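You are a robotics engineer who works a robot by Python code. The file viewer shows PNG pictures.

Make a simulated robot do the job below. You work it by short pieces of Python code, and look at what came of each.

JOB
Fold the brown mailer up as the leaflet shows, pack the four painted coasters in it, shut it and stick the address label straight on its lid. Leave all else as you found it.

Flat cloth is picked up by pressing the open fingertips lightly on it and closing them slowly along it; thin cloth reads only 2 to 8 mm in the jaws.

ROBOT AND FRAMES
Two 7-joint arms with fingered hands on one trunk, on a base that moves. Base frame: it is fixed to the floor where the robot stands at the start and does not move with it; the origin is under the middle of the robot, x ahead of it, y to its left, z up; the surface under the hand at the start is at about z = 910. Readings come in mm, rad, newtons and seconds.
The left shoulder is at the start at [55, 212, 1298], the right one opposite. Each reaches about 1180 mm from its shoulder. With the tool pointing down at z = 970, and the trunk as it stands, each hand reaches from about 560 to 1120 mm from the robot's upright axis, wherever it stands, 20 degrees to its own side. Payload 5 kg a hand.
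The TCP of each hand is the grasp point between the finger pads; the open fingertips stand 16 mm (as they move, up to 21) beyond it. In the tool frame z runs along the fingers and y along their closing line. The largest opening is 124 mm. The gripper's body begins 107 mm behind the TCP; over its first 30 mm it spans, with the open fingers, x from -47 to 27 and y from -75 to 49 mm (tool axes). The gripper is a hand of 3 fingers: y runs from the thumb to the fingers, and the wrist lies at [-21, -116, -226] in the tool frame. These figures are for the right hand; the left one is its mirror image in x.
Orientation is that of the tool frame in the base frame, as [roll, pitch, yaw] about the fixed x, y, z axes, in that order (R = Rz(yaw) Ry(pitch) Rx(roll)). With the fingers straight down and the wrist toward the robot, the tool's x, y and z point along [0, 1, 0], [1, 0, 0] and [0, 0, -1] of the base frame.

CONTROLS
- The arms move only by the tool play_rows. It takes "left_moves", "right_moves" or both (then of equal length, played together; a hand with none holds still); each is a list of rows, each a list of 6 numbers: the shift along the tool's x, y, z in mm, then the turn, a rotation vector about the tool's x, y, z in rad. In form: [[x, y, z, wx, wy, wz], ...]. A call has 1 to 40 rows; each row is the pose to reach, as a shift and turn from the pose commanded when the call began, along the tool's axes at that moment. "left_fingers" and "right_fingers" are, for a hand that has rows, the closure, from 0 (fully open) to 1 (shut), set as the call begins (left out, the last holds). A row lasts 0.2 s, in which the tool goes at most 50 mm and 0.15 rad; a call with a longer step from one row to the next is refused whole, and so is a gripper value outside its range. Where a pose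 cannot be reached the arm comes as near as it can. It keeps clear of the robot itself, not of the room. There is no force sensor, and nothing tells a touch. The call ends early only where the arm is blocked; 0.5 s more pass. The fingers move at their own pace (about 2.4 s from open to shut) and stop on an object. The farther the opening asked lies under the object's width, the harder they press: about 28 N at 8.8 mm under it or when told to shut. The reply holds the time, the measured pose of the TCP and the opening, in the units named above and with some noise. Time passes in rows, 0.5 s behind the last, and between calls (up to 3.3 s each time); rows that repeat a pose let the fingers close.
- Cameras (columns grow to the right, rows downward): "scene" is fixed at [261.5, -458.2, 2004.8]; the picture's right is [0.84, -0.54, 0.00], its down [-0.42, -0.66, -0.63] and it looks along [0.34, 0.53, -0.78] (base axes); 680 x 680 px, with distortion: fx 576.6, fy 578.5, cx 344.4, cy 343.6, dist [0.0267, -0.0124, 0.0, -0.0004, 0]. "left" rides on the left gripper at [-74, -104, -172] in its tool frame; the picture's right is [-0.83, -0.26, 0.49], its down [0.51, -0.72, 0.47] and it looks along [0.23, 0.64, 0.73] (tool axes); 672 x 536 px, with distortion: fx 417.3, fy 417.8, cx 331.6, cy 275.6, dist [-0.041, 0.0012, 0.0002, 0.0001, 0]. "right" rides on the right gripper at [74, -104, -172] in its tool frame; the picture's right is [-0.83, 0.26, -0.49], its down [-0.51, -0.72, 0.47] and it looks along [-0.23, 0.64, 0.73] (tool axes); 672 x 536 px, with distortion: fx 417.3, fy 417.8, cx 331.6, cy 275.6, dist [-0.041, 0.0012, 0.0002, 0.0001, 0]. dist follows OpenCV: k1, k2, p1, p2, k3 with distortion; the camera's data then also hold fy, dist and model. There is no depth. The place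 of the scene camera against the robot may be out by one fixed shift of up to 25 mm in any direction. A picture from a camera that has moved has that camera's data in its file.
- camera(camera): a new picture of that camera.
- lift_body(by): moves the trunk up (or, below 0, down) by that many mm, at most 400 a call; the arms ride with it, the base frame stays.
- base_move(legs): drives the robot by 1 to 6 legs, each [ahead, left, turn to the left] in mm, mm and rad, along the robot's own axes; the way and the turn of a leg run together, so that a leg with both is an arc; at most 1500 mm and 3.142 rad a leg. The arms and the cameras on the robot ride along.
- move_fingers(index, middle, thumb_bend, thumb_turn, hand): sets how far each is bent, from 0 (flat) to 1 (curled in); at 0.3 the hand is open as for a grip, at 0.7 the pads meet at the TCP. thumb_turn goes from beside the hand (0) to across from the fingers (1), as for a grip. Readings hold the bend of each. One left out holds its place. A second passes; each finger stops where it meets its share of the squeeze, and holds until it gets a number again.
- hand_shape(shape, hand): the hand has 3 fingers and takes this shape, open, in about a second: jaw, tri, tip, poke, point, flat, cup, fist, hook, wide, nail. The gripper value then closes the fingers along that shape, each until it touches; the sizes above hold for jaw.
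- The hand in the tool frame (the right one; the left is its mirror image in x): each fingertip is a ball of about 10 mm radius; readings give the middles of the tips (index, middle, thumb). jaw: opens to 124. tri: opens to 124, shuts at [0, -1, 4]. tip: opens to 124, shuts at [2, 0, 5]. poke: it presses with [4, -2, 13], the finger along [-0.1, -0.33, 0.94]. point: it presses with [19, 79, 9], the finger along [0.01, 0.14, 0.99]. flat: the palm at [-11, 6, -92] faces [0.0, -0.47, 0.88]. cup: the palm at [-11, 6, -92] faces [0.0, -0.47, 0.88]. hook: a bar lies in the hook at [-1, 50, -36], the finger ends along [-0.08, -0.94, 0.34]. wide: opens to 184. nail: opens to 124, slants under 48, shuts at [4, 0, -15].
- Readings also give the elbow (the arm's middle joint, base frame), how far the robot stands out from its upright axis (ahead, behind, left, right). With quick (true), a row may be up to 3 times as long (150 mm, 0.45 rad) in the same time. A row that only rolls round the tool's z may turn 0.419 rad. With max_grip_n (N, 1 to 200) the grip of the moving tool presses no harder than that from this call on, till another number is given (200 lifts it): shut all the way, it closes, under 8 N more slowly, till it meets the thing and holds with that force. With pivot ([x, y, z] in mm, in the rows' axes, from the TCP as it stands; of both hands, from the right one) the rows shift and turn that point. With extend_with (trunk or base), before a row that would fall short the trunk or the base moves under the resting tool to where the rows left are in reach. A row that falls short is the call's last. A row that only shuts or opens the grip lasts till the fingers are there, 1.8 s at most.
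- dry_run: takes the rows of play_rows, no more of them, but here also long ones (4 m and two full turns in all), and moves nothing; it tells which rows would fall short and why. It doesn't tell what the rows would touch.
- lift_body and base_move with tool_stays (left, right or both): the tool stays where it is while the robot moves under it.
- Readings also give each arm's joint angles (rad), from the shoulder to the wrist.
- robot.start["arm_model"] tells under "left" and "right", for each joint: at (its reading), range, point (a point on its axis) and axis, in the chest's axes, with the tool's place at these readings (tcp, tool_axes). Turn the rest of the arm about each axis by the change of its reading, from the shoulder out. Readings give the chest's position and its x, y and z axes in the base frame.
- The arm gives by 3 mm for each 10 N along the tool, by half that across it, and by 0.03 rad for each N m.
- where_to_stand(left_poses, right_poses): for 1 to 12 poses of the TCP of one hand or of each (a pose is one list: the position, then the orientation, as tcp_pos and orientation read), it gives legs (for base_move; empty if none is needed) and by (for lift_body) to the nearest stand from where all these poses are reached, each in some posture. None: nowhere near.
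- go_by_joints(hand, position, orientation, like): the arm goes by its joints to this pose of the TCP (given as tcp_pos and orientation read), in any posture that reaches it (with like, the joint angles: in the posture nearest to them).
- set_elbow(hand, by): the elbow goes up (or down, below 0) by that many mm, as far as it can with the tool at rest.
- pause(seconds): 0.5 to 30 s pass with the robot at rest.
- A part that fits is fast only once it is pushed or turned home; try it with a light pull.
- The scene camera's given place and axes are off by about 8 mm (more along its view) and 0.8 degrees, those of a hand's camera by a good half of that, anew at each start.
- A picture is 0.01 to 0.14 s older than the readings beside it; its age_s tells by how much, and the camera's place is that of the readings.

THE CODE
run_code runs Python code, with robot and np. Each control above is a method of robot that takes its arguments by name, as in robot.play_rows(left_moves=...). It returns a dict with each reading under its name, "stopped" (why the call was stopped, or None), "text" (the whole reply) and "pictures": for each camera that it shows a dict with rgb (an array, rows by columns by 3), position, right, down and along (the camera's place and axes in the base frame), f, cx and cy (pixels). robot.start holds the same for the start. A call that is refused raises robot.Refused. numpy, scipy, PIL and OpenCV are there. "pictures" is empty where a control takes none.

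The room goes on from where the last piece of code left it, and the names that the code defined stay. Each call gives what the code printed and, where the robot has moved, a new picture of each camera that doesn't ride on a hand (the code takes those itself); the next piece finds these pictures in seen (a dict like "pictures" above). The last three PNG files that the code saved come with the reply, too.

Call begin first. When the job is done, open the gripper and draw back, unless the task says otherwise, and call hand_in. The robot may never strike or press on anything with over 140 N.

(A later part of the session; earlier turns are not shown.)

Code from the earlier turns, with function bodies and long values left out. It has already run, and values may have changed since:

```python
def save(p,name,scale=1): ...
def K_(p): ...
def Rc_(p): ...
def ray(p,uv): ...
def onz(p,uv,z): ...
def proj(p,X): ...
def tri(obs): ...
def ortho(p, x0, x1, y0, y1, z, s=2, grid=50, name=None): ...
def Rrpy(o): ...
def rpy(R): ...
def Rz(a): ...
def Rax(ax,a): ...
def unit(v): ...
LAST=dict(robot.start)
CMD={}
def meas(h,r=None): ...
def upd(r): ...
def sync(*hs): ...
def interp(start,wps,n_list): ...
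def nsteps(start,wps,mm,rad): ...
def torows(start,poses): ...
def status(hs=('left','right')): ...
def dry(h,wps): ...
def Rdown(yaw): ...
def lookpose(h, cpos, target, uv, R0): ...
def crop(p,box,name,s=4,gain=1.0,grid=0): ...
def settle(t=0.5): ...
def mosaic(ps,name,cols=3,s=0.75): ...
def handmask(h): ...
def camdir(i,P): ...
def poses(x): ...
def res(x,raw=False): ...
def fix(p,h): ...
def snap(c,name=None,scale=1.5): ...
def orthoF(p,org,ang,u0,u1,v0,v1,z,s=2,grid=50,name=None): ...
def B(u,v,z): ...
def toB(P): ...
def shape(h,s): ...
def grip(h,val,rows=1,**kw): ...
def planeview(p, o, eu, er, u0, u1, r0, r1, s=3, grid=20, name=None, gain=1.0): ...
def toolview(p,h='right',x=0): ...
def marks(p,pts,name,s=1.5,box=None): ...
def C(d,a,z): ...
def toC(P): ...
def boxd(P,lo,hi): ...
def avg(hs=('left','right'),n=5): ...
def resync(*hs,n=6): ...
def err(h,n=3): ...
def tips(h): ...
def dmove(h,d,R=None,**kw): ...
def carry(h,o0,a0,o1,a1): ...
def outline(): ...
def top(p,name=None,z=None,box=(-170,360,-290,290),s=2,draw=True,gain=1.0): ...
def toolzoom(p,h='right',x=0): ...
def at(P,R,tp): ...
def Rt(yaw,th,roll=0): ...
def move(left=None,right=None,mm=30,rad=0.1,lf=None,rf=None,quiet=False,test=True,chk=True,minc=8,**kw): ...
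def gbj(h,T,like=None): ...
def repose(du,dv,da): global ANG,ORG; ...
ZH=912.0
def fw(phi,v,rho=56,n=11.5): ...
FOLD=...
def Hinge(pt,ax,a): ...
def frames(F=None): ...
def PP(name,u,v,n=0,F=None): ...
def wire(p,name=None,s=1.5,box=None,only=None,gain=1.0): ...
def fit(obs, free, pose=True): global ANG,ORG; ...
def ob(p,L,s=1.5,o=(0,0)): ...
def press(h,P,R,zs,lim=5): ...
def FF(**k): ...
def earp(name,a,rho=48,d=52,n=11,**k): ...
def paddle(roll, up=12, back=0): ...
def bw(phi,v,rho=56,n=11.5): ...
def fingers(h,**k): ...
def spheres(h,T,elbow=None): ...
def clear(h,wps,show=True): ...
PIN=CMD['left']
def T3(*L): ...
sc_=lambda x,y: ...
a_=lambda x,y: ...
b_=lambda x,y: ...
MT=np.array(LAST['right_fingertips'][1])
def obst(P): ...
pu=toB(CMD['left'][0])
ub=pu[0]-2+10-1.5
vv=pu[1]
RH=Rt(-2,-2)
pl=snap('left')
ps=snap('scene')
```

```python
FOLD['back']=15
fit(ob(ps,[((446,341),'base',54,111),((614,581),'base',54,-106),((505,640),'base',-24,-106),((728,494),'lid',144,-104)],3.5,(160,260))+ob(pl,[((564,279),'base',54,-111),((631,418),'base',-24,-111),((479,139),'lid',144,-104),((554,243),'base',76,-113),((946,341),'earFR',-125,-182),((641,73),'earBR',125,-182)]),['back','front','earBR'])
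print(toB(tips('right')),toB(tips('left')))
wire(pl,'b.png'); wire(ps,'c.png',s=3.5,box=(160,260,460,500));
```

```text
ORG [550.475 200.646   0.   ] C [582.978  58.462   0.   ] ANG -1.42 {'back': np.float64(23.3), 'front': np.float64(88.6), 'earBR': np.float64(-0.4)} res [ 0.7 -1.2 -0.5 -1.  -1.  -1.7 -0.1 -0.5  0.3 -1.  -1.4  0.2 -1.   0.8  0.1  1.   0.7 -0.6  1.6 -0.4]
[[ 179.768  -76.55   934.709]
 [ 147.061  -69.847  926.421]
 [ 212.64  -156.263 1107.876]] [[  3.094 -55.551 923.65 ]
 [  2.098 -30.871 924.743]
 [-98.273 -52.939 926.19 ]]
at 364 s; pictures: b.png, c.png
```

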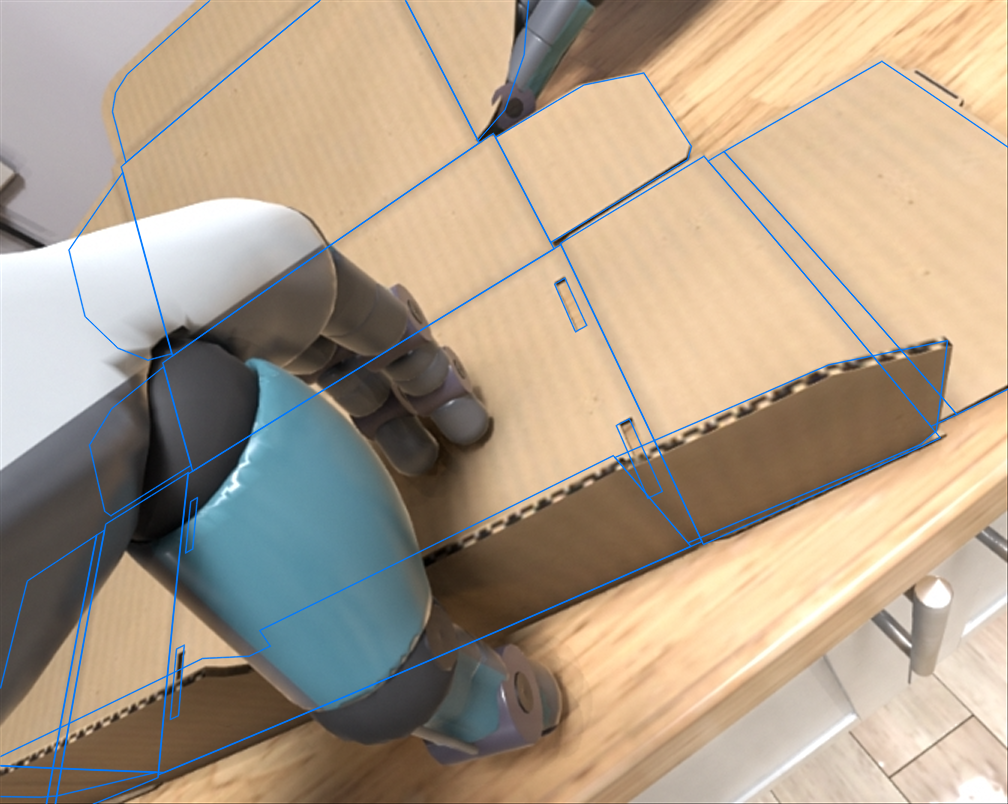

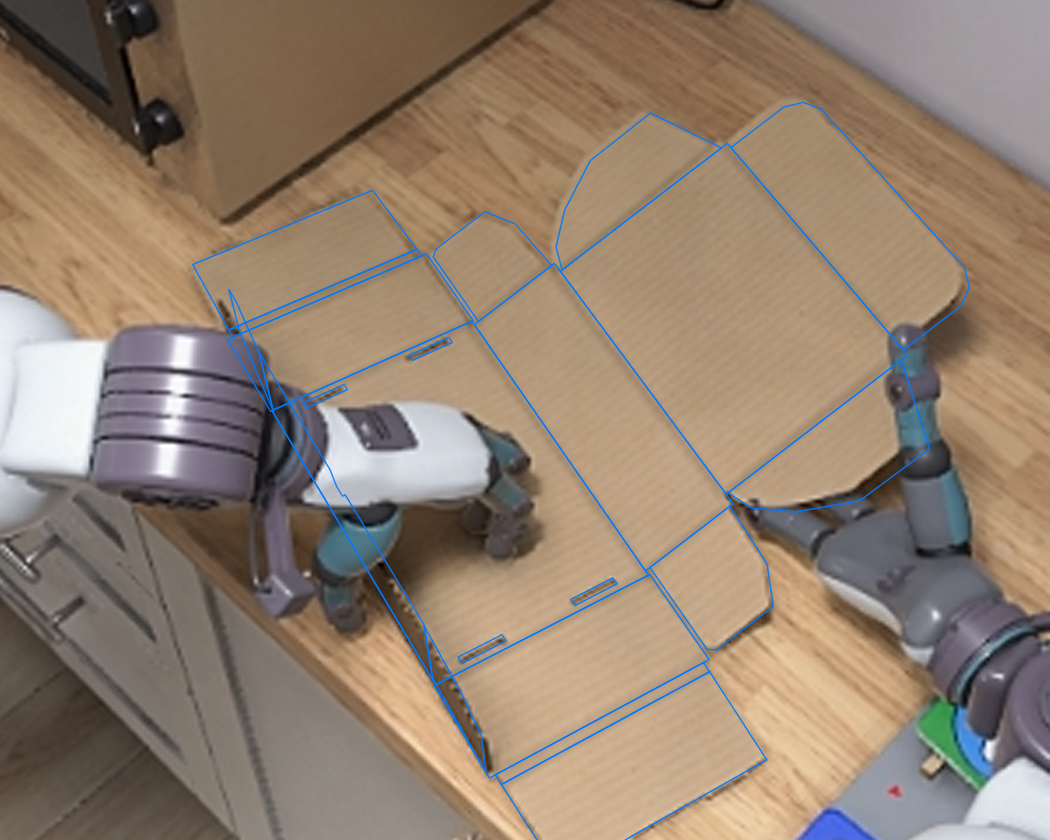

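```python
def pw(phi,rho,roll,up,back,v=-72,n=12): return at(bw(phi,v,rho,n),paddle(roll,up,back),MT)
W=[pw(30,76,0,6,6,n=14),pw(40,77,12,6,9,n=13),pw(50,77,24,6,10),pw(60,77,36,7,11)]
clear('right',W); move(right=W,mm=5,rad=0.05,minc=-3)
FOLD['back']=60; wire(snap('left'),'a.png')
W=[pw(70,76,46,8,12),pw(80,75,56,10,12),pw(90,73,66,12,12),pw(100,70,75,14,12),pw(108,66,82,15,12)]
clear('right',W); move(right=W,mm=5,rad=0.05,minc=-3)
FOLD['back']=108; wire(snap('left'),'b.png'); wire(snap('scene'),'c.png',s=3.5,box=(160,240,460,500)); status()
```

```text
clear right {'oven': (370, 14), 'leaf': (405, 13), 'fan': (23, 1), 'counter': (36, 5), 'mat': (17, 9), 'wall': (267, 1), 'other': 106} (106, 14, 5)
 right pos [ 624.3   63.7 1083.4] err [-0.5 -0.4  1.2] rot [ 0.001 -0.002 -0.   ] w 177.9 elb [297.0, -398.8, 1039.2] q [ 1.12  0.7  -0.61  1.27  2.34 -1.2   1.08]
clear right {'oven': (354, 14), 'leaf': (388, 13), 'fan': (84, 1), 'counter': (61, 9), 'mat': (28, 9), 'wall': (334, 13), 'other': 39} (39, 13, 5)
 right pos [ 512.6   50.8 1025.6] err [-0.6 -0.8  0.7] rot [ 0.006 -0.004 -0.003] w 175.2 elb [255.4, -442.8, 1016.0] q [ 0.96  0.77 -0.55  1.53  2.14 -1.16  0.43]
left pos [500.4 151.6 929. ] err [0.9 0.7 7. ] rot [ 0.011 -0.025  0.006] w 80.7 elb [79.6, 460.4, 1030.4] q [ 1.28  0.42 -1.05  1.85  0.54 -1.47  0.81]
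right pos [ 512.6   50.8 1025.6] err [-0.6 -0.8  0.7] rot [ 0.006 -0.004 -0.003] w 175.2 elb [255.4, -442.8, 1016.0] q [ 0.96  0.77 -0.55  1.53  2.14 -1.16  0.43]
at 376 s; pictures: scene, a.png, b.png, c.png
```

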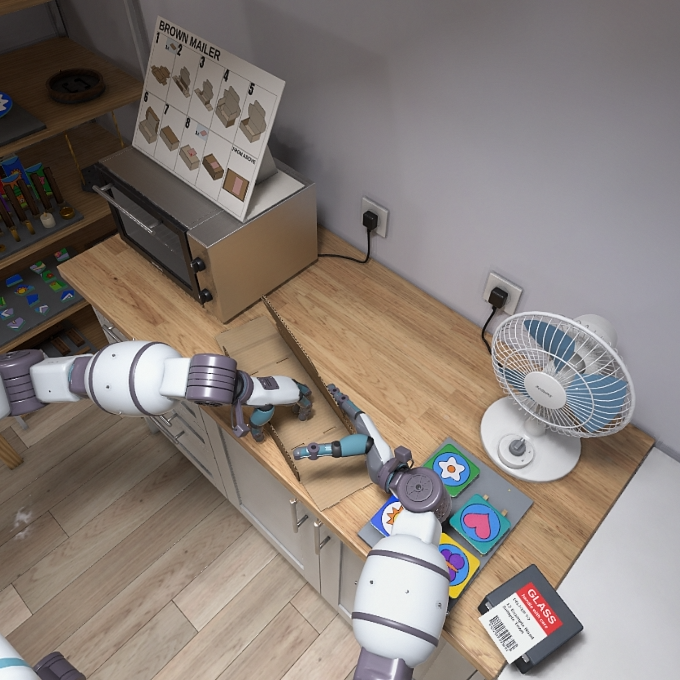

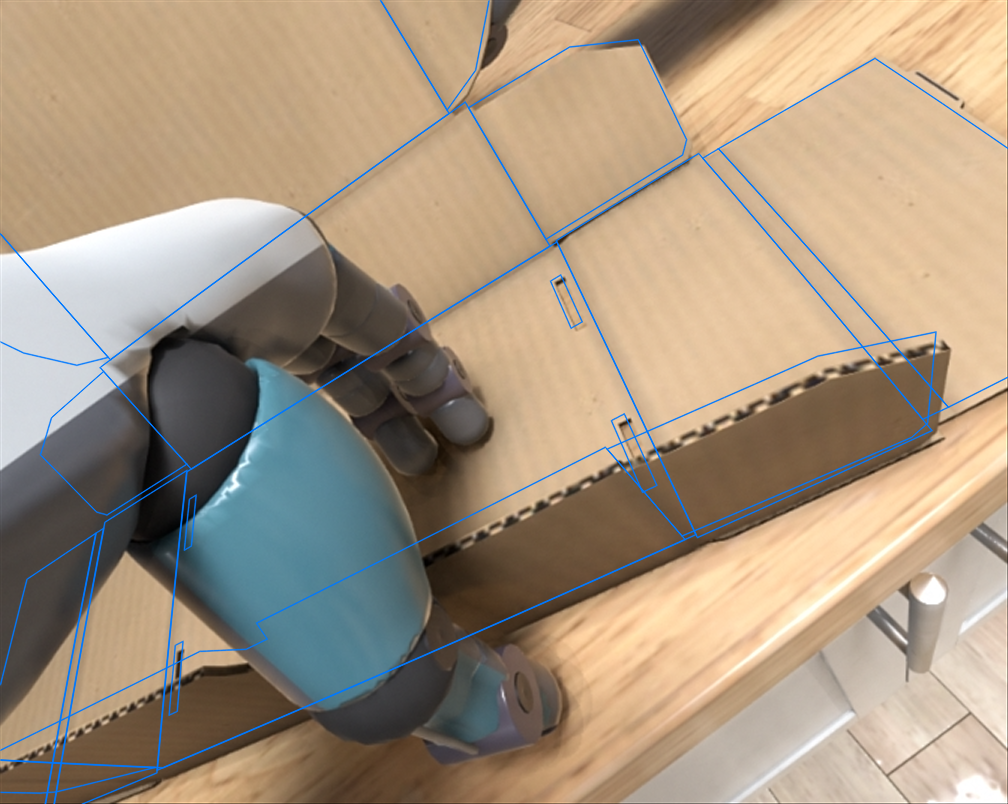

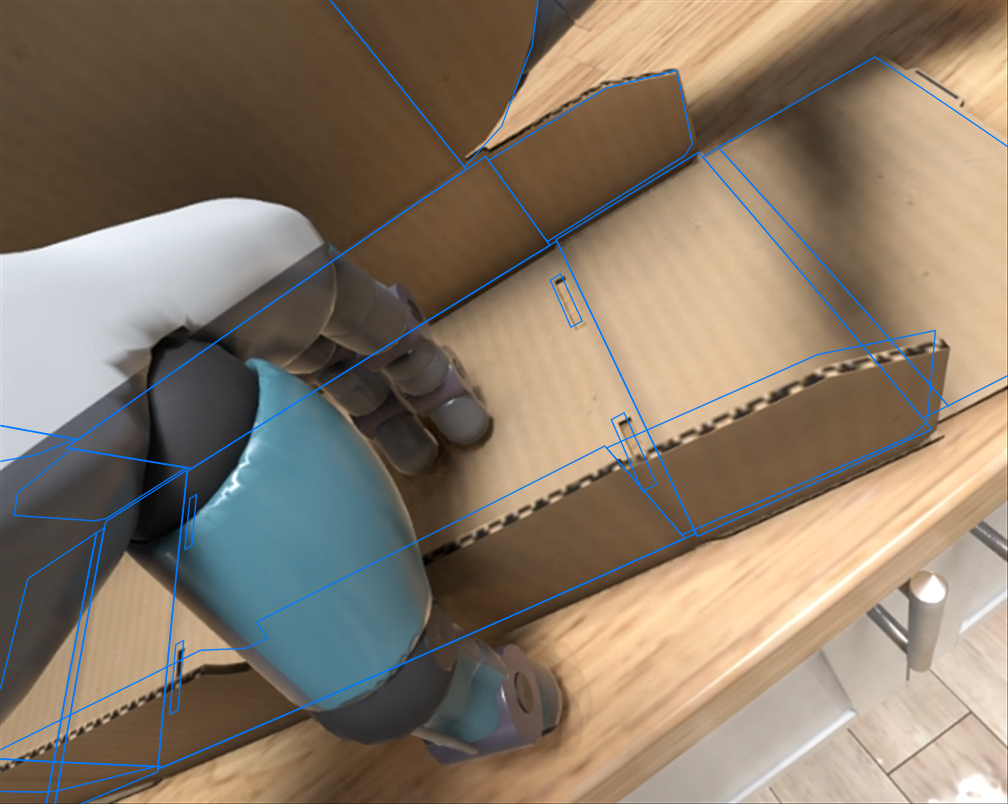

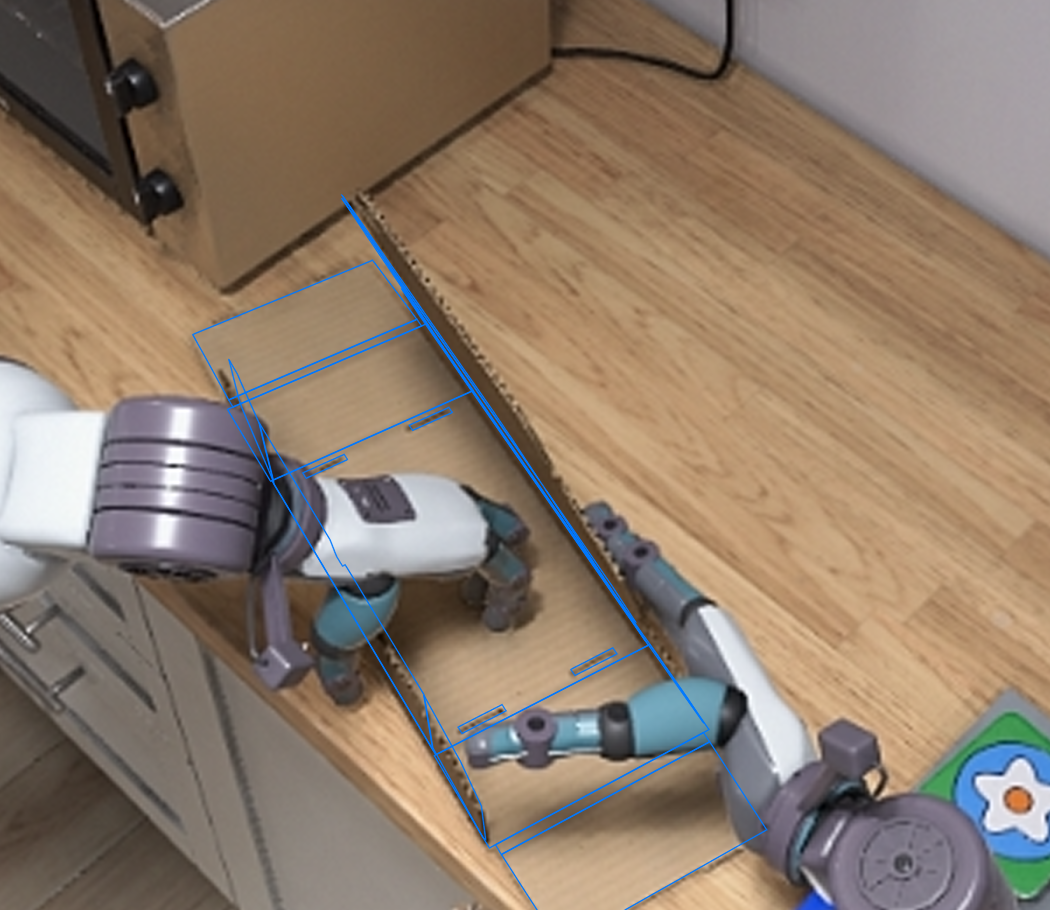

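```python
W=[pw(95,66,75,14,12),pw(80,64,62,14,12),pw(62,62,48,12,14)]
move(right=W,mm=6,rad=0.05,minc=-3,quiet=True)
dmove('left',[0,0,12],mm=4,quiet=True)
RH=Rt(0,-1)
move(left=(B(-54,-48,937),RH),mm=2,lf=0.5,quiet=True)
move(left=(B(-62,-48,937),RH),mm=2,lf=0.72,quiet=True); settle(0.5)
press('left',B(-62,-48,0),RH,[926,922],lim=7)
print(toB(tips('left')))
FOLD['back']=70; wire(snap('left'),'a.png'); wire(snap('scene'),'c.png',s=3.5,box=(160,240,460,500));
```

```text
926 [0.2 1.8 3.6] [ 0.003 -0.009  0.005] [[-8.6, 26.3, 4.9], [14.7, 27.0, 4.7], [-0.9, -28.2, 3.5]]
922 [0.2 0.8 6.8] [ 0.002 -0.016  0.007] [[-8.2, 25.5, 4.8], [14.7, 27.0, 4.7], [-0.9, -28.2, 3.5]]
[[-36.18  -55.098 922.843]
 [-34.836 -32.389 923.486]
 [-89.925 -48.372 924.743]]
at 388 s; pictures: scene, a.png, c.png
```

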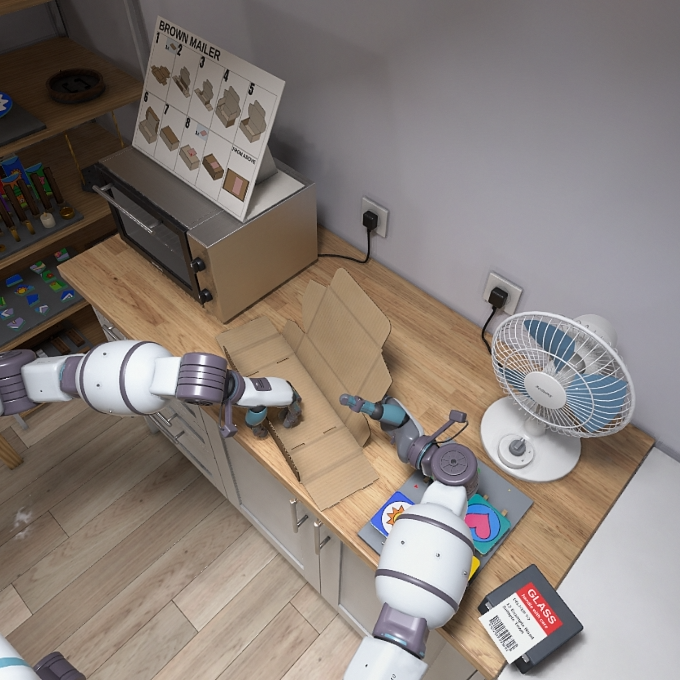

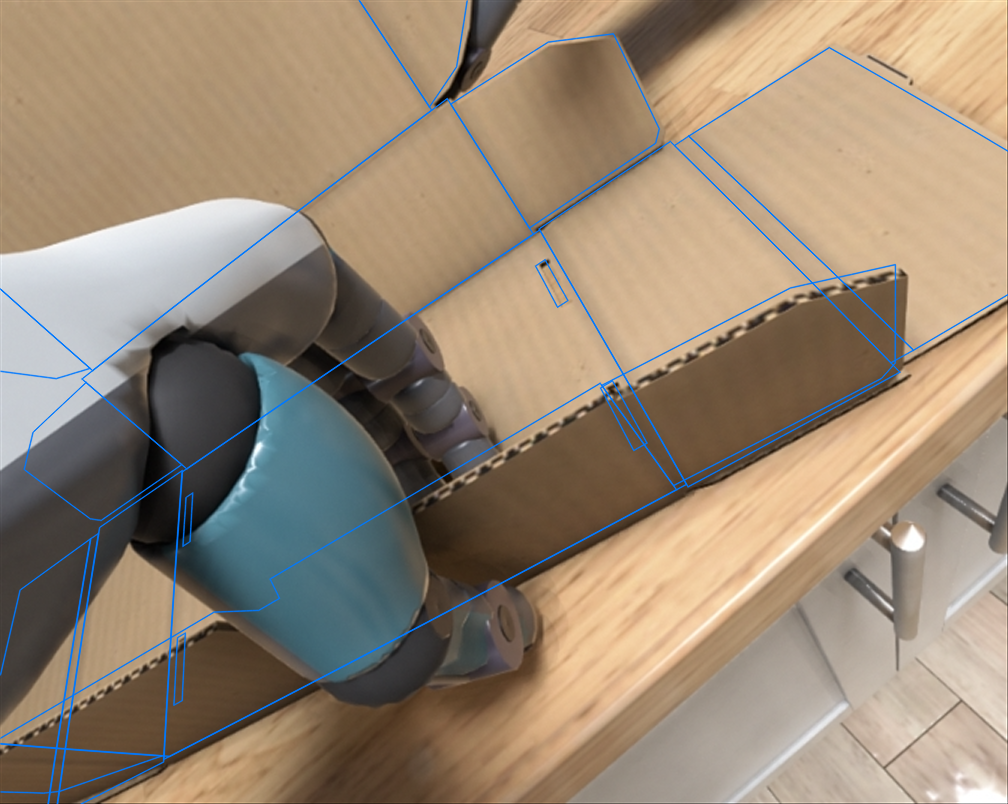

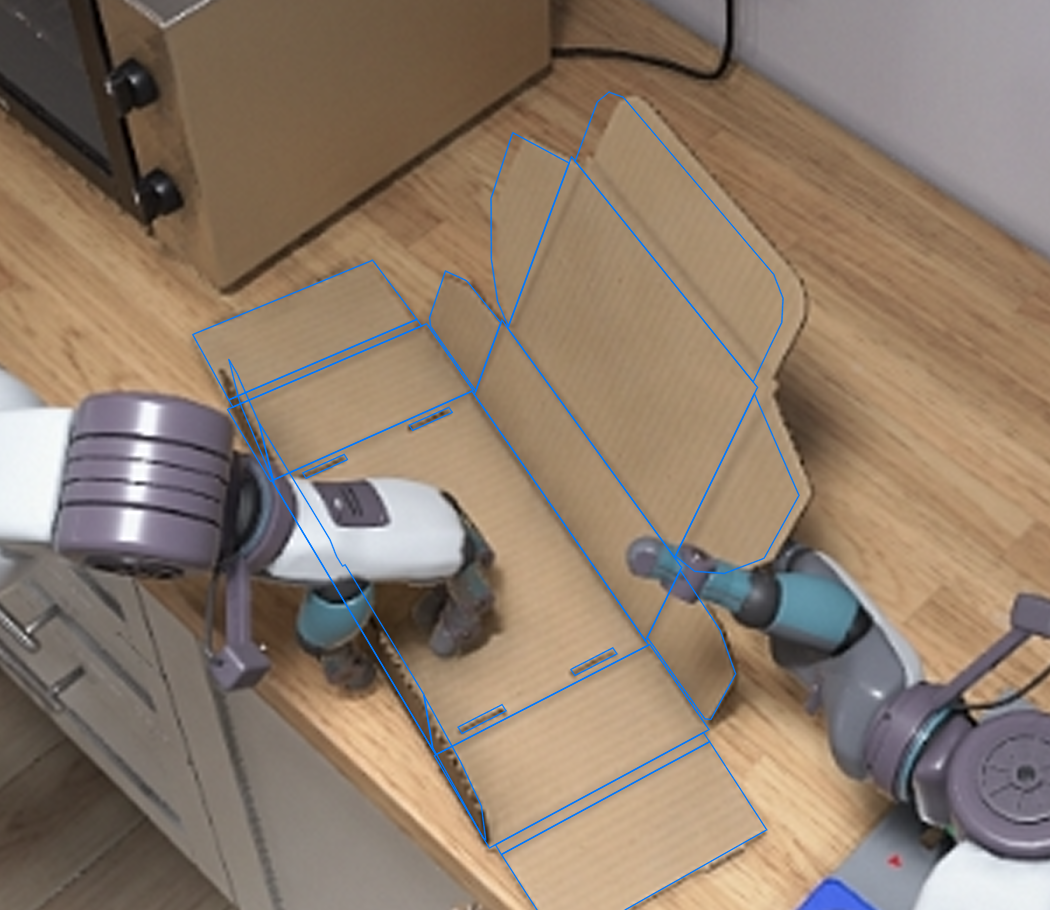

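```python
W=[pw(75,60,52,14,14),pw(90,58,60,15,14),pw(105,58,66,16,14),pw(118,58,68,17,14),pw(128,58,70,18,14)]
clear('right',W); move(right=W,mm=4,rad=0.05,minc=-3)
FOLD['back']=128; wire(snap('left'),'a.png')
W=[pw(136,58,70,19,14),pw(143,58,70,20,14)]
clear('right',W); move(right=W,mm=3,rad=0.05,minc=-3)
FOLD['back']=143;FOLD['lid']=-35; wire(snap('left'),'b.png'); wire(snap('scene'),'c.png',s=3.5,box=(160,240,460,500)); status(); print(toB(tips('right')))
```

```text
clear right {'oven': (349, 14), 'leaf': (390, 13), 'fan': (110, 0), 'counter': (72, 9), 'mat': (39, 9), 'wall': (358, 13), 'other': 39} (39, 13, 5)
 right pos [ 508.1   61.  1037.8] err [3.  1.2 1.7] rot [ 0.004 -0.011 -0.001] w 174.6 elb [264.9, -451.2, 1030.1] q [ 1.    0.8  -0.6   1.56  2.14 -1.16  0.66]
clear right {'oven': (345, 13), 'leaf': (393, 13), 'fan': (176, 0), 'counter': (76, 9), 'mat': (50, 9), 'wall': (420, 14), 'other': 31} (31, 13, 5)
 right pos [ 494.3   62.6 1029.9] err [2.6 0.  0.9] rot [ 0.011 -0.024 -0.009] w 174.6 elb [259.6, -458.4, 1031.6] q [ 0.99  0.82 -0.61  1.61  2.1  -1.12  0.68]
left pos [487.3 154.6 928.4] err [-0.   0.4  6.4] rot [ 0.002 -0.018  0.005] w 33.7 elb [67.2, 470.1, 1028.7] q [ 1.26  0.45 -1.04  1.89  0.56 -1.44  0.76]
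right pos [ 494.3   62.6 1029.9] err [2.6 0.  0.9] rot [ 0.011 -0.024 -0.009] w 174.6 elb [259.6, -458.4, 1031.6] q [ 0.99  0.82 -0.61  1.61  2.1  -1.12  0.68]
[[  36.882  -72.822  995.176]
 [  46.162  -70.698  962.821]
 [ -93.976 -180.089 1079.475]]
at 395 s; pictures: scene, a.png, b.png, c.png
```

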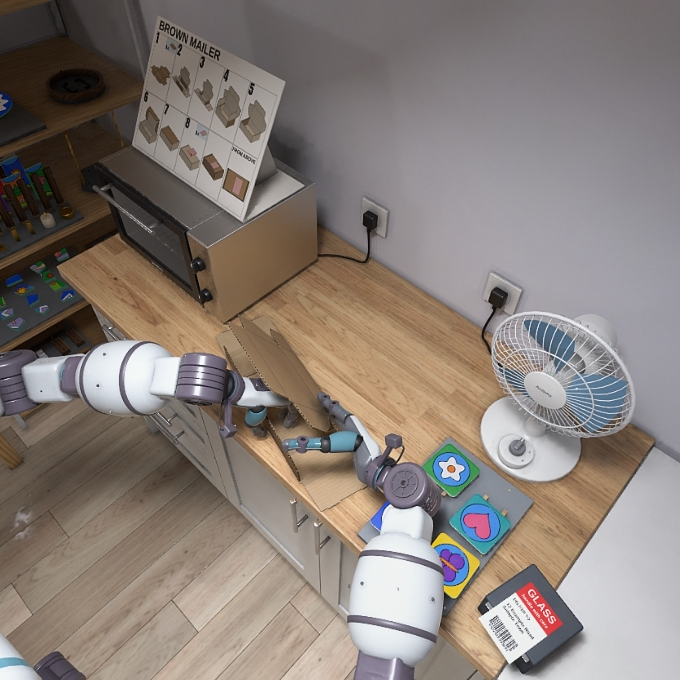

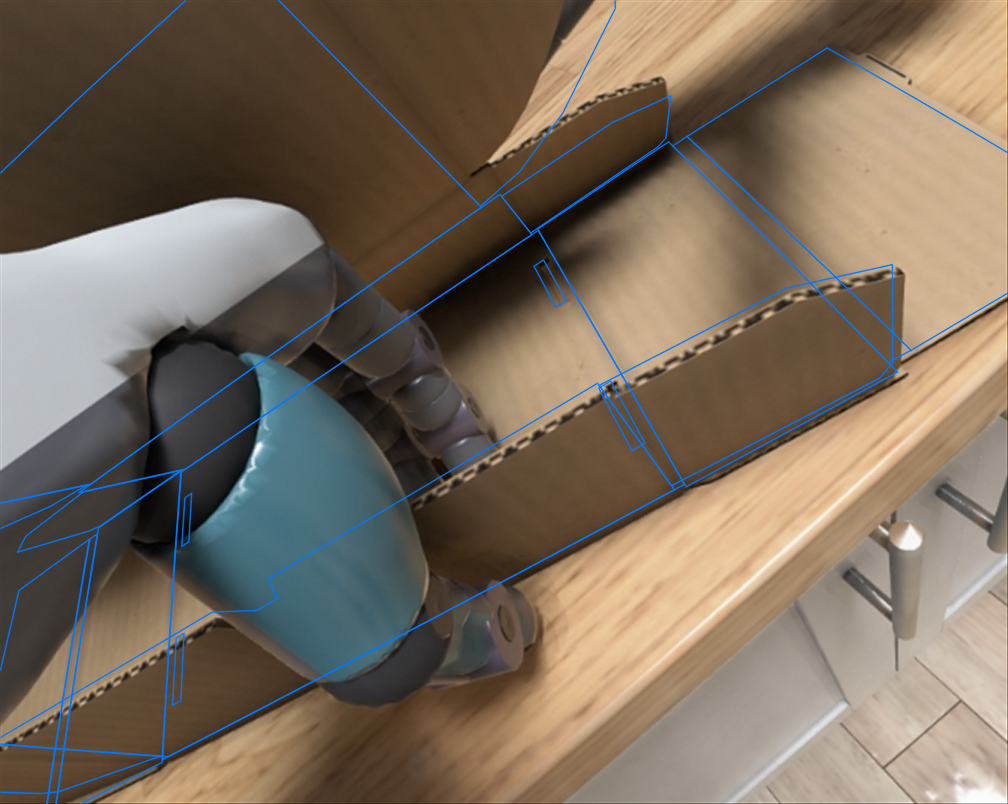

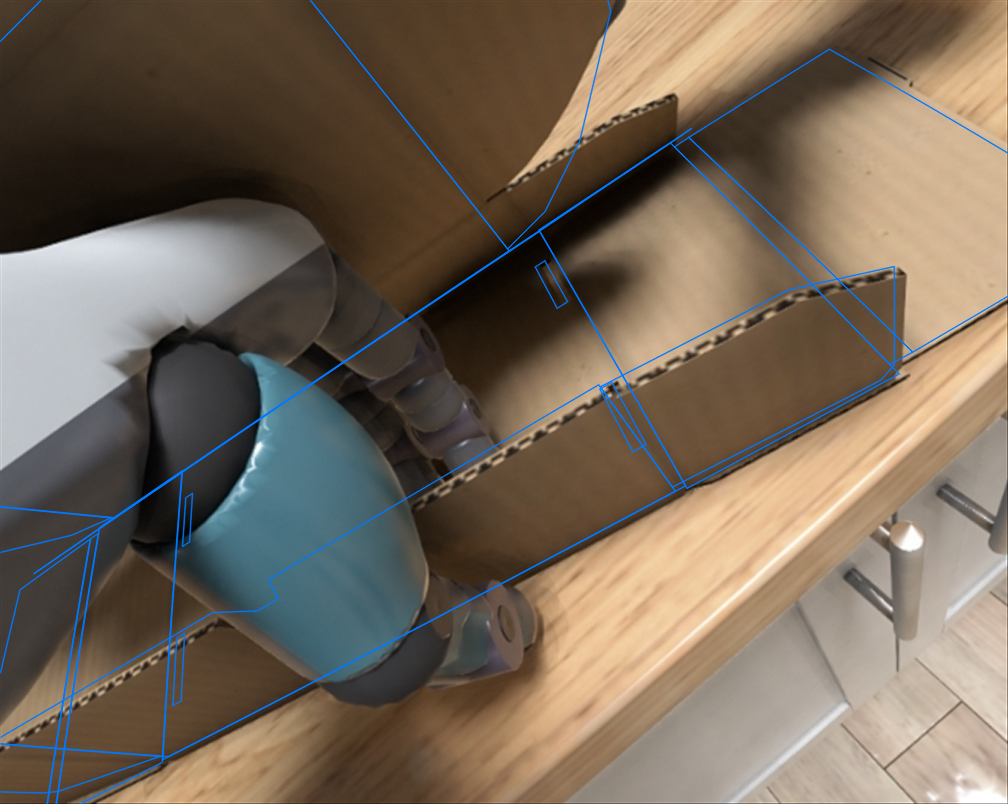

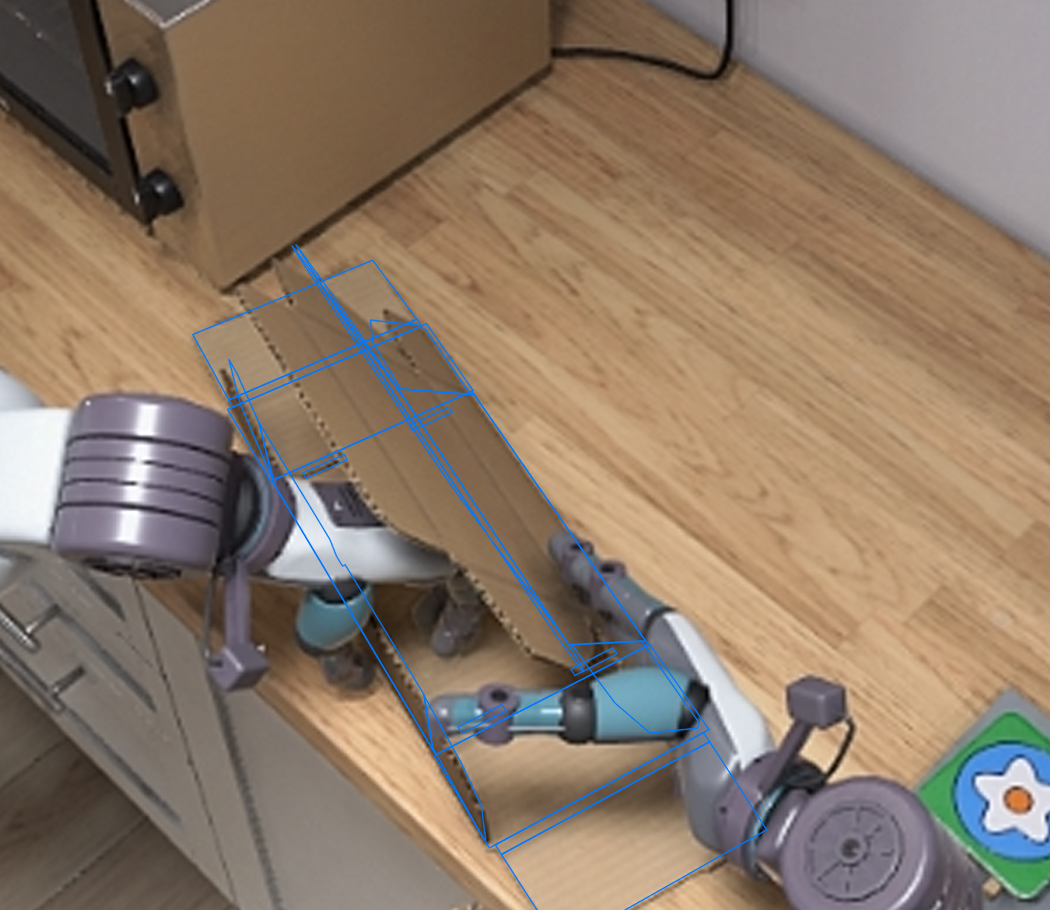

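```python
def bwang():
    t=toB(tips('right'))[1]; du,dz=t[0]-74,t[2]-ZH; r=np.hypot(du,dz); return round(np.degrees(np.arctan2(dz,du)+np.arcsin(12/r)),1),round(r,1),t.round(1)
print(bwang())
for f in [149,155,160]:
    move(right=pw(f,60,66,21,14),mm=3,rad=0.05,minc=-3); print(f,bwang(),LAST['right_fingertips'],toB(tips('left')).round(1).tolist())
    if bwang()[0]>141: break
FOLD['back']=140;FOLD['lid']=-25; wire(snap('left'),'b.png'); wire(snap('scene'),'c.png',s=3.5,box=(160,240,460,500));
```

```text
(np.float64(130.7), np.float64(57.9), array([ 46.2, -70.7, 962.8]))
 right pos [ 491.9   66.8 1035.2] err [ 3.3 -0.5  2.1] rot [ 0.015 -0.031 -0.01 ] w 174.6 elb [260.4, -464.7, 1041.3] q [ 1.    0.84 -0.64  1.63  2.1  -1.1   0.76]
149 (np.float64(133.0), np.float64(57.6), array([ 44.4, -71. , 961.4])) [[15.6, 113.3, -24.3], [-9.2, 136.1, -30.0], [19.0, -73.8, 2.5]] [[-36.2, -55.4, 924.5], [-36.5, -30.7, 924.8], [-91.9, -47.2, 925.3]]
 right pos [ 489.2   66.4 1031.2] err [ 4.7 -1.   3. ] rot [ 0.015 -0.038 -0.013] w 174.6 elb [256.4, -470.6, 1039.1] q [ 0.99  0.84 -0.64  1.64  2.1  -1.09  0.75]
155 (np.float64(134.7), np.float64(56.8), array([ 43.5, -71. , 959.9])) [[15.6, 113.3, -24.3], [-7.1, 136.3, -30.4], [19.0, -73.8, 2.5]] [[-35.8, -55.7, 924.1], [-36.0, -31.6, 924.4], [-91.9, -46.8, 925.0]]
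 right pos [ 486.6   67.1 1029.2] err [ 5.  -0.4  5.5] rot [ 0.018 -0.044 -0.016] w 174.6 elb [253.4, -468.9, 1036.4] q [ 0.98  0.84 -0.64  1.66  2.09 -1.08  0.75]
160 (np.float64(135.5), np.float64(57.1), array([ 42.6, -70.8, 959.7])) [[15.6, 113.3, -24.3], [-6.1, 136.3, -31.5], [19.0, -73.8, 2.5]] [[-35.9, -54.1, 924.1], [-35.9, -30.5, 925.2], [-92.0, -47.3, 925.5]]
at 398 s; pictures: scene, b.png, c.png
```

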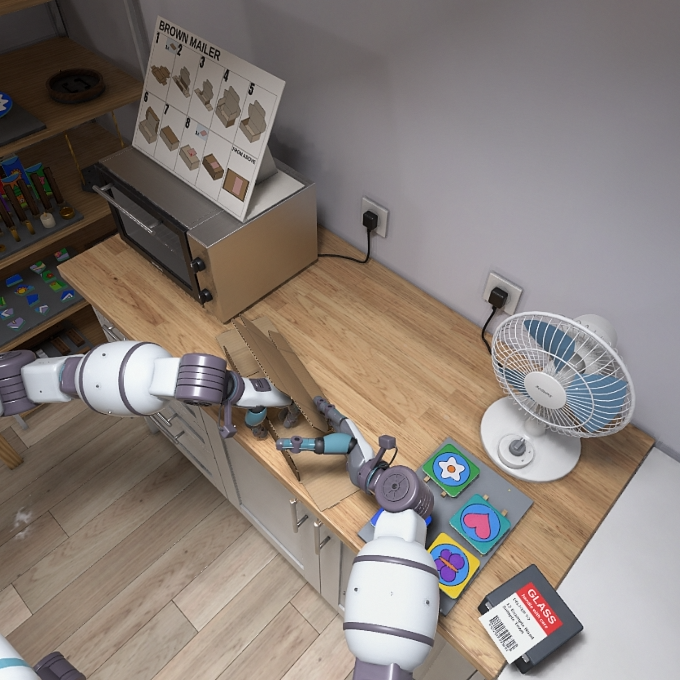

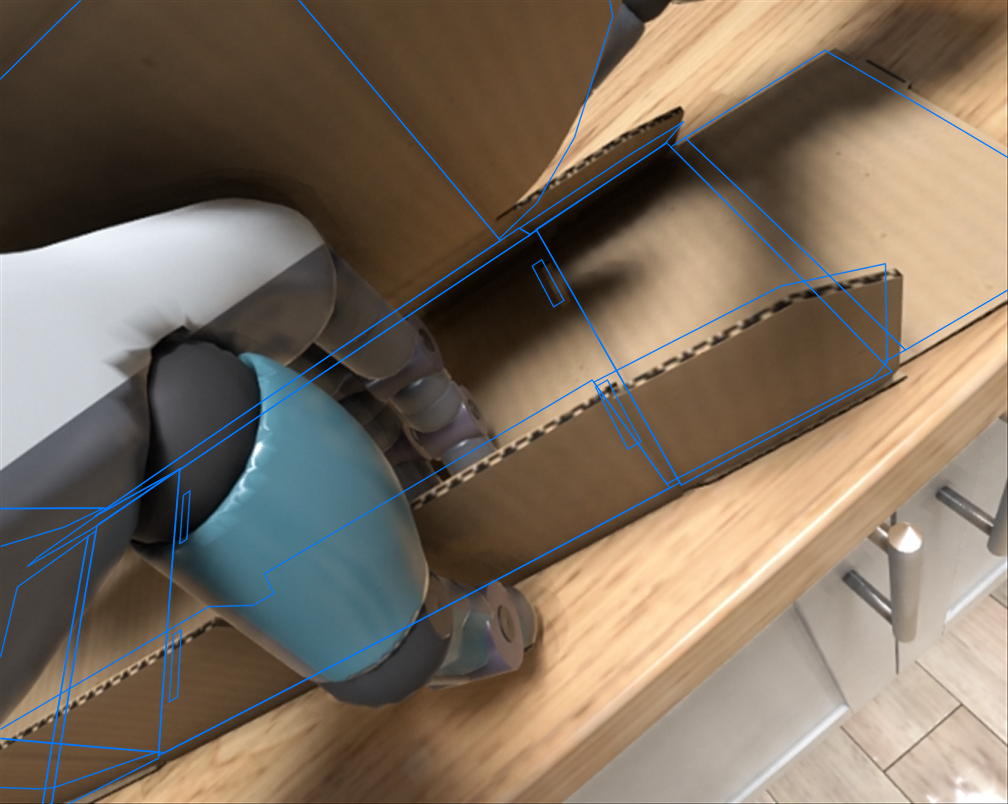

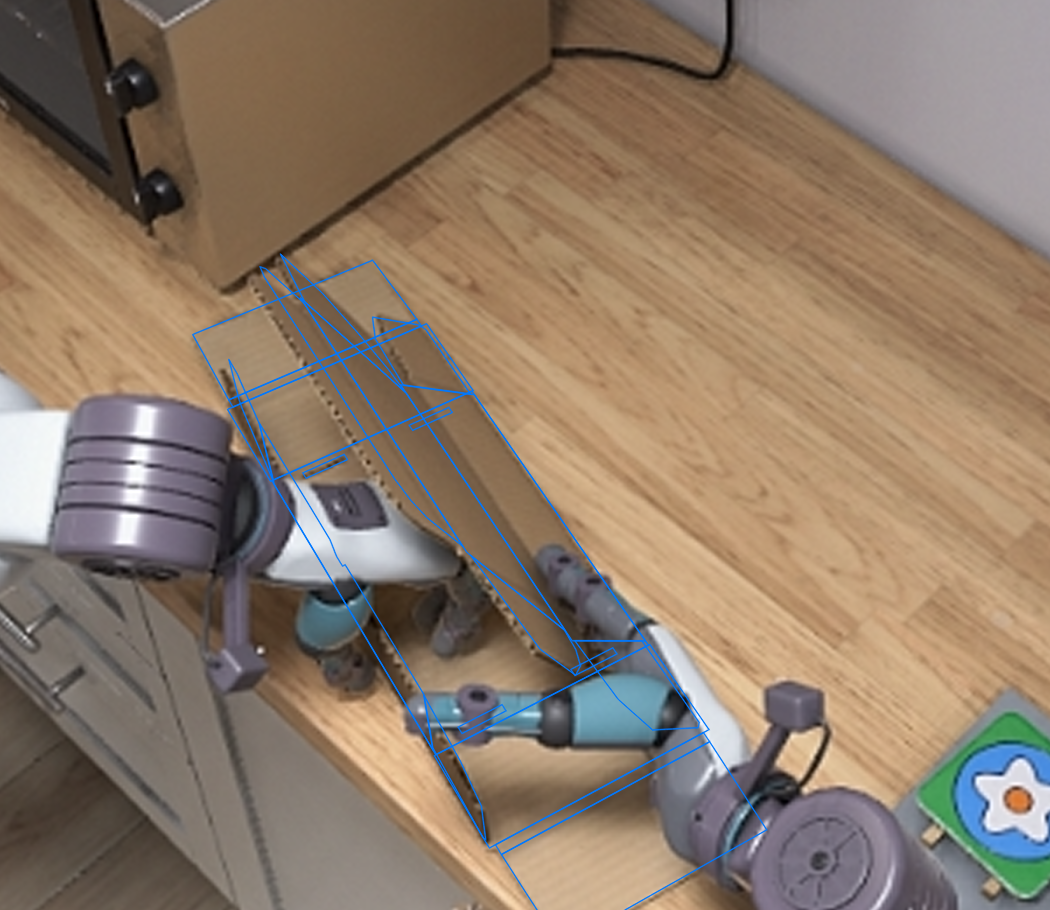

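```python
move(left=(B(-62,-48,923),Rt(0,5.5)),mm=2,rad=0.02,chk=False)
print(bwang(),toB(tips('left')).round(1).tolist())
wire(snap('left'),'a.png')
W=[pw(145,59,68,20,14),pw(130,59,68,18,14),pw(110,59,66,16,14),pw(92,59,62,15,14),pw(72,60,55,15,14)]
move(right=W,mm=4,rad=0.05,minc=-3)
FOLD['back']=90;FOLD['lid']=0; wire(snap('left'),'b.png'); wire(snap('scene'),'c.png',s=3.5,box=(160,240,460,500));
```

```text
left pos [484.2 154.2 928.9] err [-3.1  0.   5.9] rot [0.007 0.009 0.009] w 34.8 elb [50.8, 478.6, 1022.0] q [ 1.23  0.48 -1.05  1.94  0.48 -1.38  0.8 ]
(np.float64(140.2), np.float64(58.3), array([ 37.9, -69.5, 957.8])) [[-39.8, -54.9, 927.5], [-39.1, -33.3, 927.2], [-91.4, -48.5, 923.7]]
 right pos [ 579.1   66.8 1057.8] err [ 1.5  1.8 -0.2] rot [ 0.006 -0.001  0.007] w 174.6 elb [296.2, -412.5, 1044.1] q [ 1.12  0.73 -0.65  1.34  2.22 -1.24  0.83]
at 406 s; pictures: scene, a.png, b.png, c.png
```

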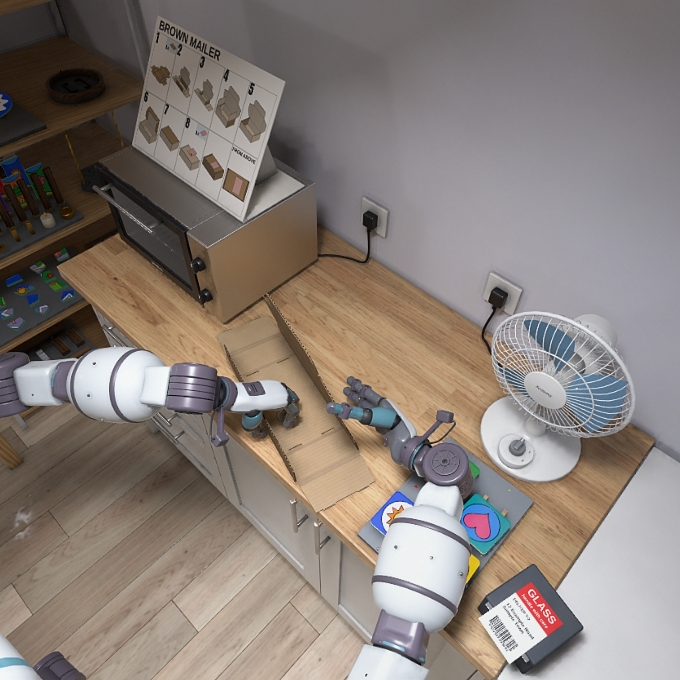

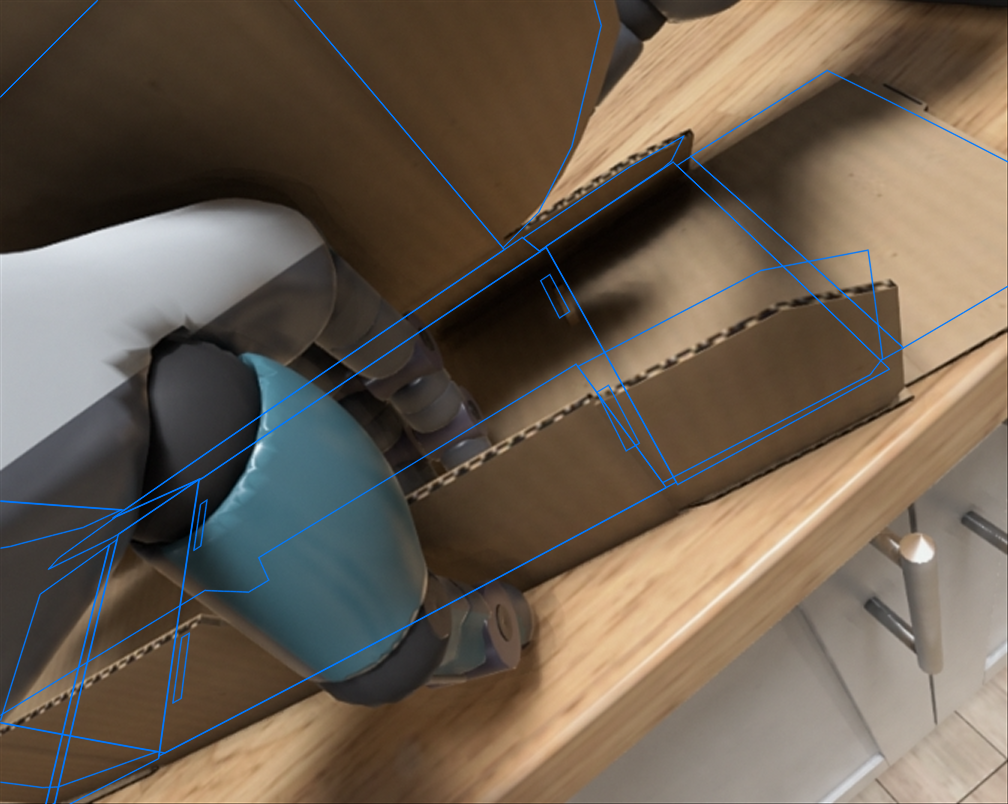

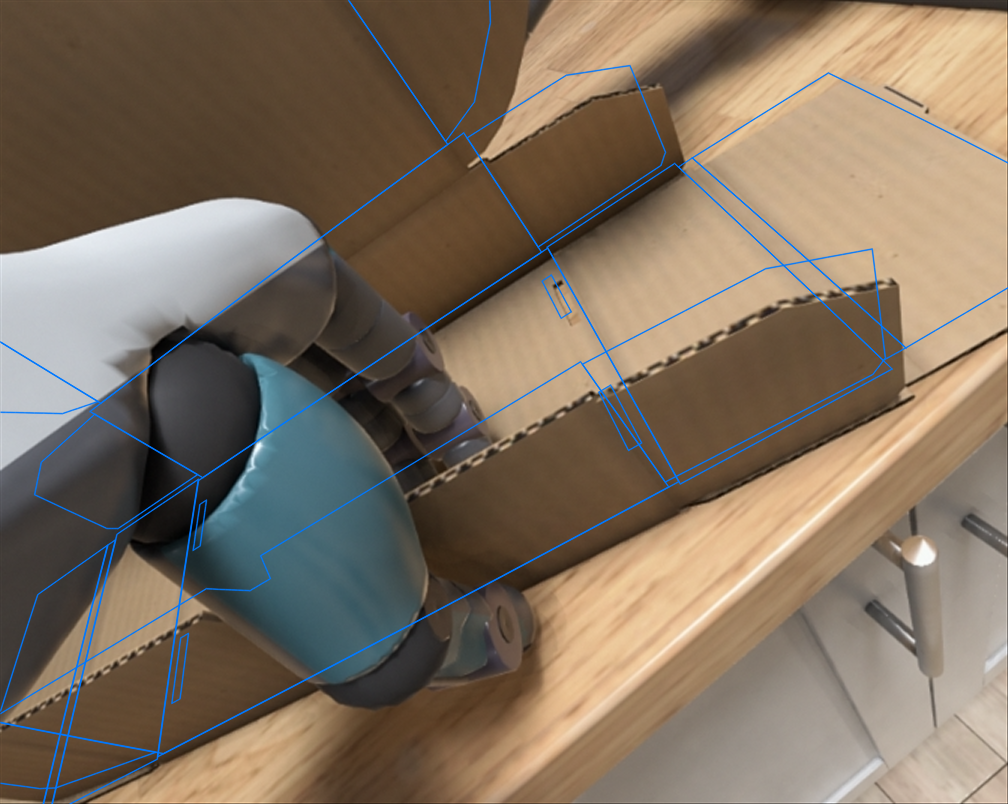

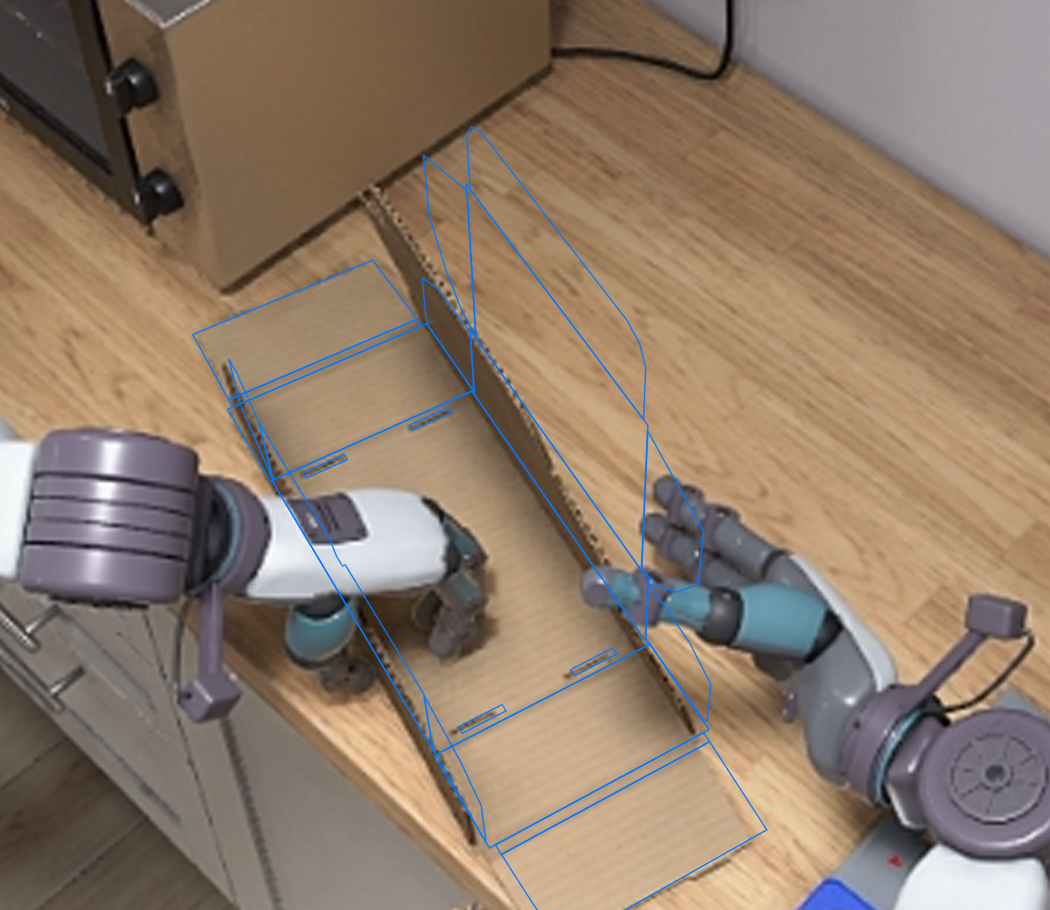

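```python
move(right=at(B(125,-215,1000),paddle(60,20,10),MT),mm=12,minc=-3)
shape('right','jaw')
T=lookpose('right',B(-40,-400,1130),B(20,0,990),(170,230),CMD['right'][1]); print(toB(T[0]),rpy(T[1]))
T=(B(10,-270,1060),Rt(75,25))
clear('right',T); move(right=T)
pr=snap('right'); pl=snap('left'); ps=snap('scene')
FOLD['back']=101
wire(pr,'a.png'); wire(pl,'b.png'); wire(ps,'c.png',s=3.5,box=(160,240,460,500));
```

```text
right pos [ 583.3  -67.7 1090.3] err [-0.4  0.9  1.6] rot [ 0.002 -0.001  0.004] w 174.6 elb [264.3, -501.1, 1086.3] q [ 1.06  0.94 -0.55  1.41  2.26 -1.31  0.78]
jaw [[8.5, 70.0, 3.8], [-15.2, 73.5, 5.3], [-0.3, -71.6, 3.1]] [0.31, 0.29, 0.33, 0.98] 118.5 None
[ -72.749 -241.255  988.902] [-1.777 -0.931  0.605]
clear right {'oven': (471, 13), 'leaf': (499, 13), 'fan': (132, 5), 'counter': (133, 5), 'mat': (100, 5), 'wall': (389, 5), 'other': 143} (143, 13, 5)
 right pos [ 555.4  -68.1 1060.4] err [1.6 1.4 0.4] rot [ 0.005 -0.002  0.004] w 117.2 elb [207.9, -557.9, 1093.8] q [ 0.84  1.06 -0.34  1.91  1.71 -0.9  -0.57]
at 415 s; pictures: scene, a.png, b.png, c.png
```

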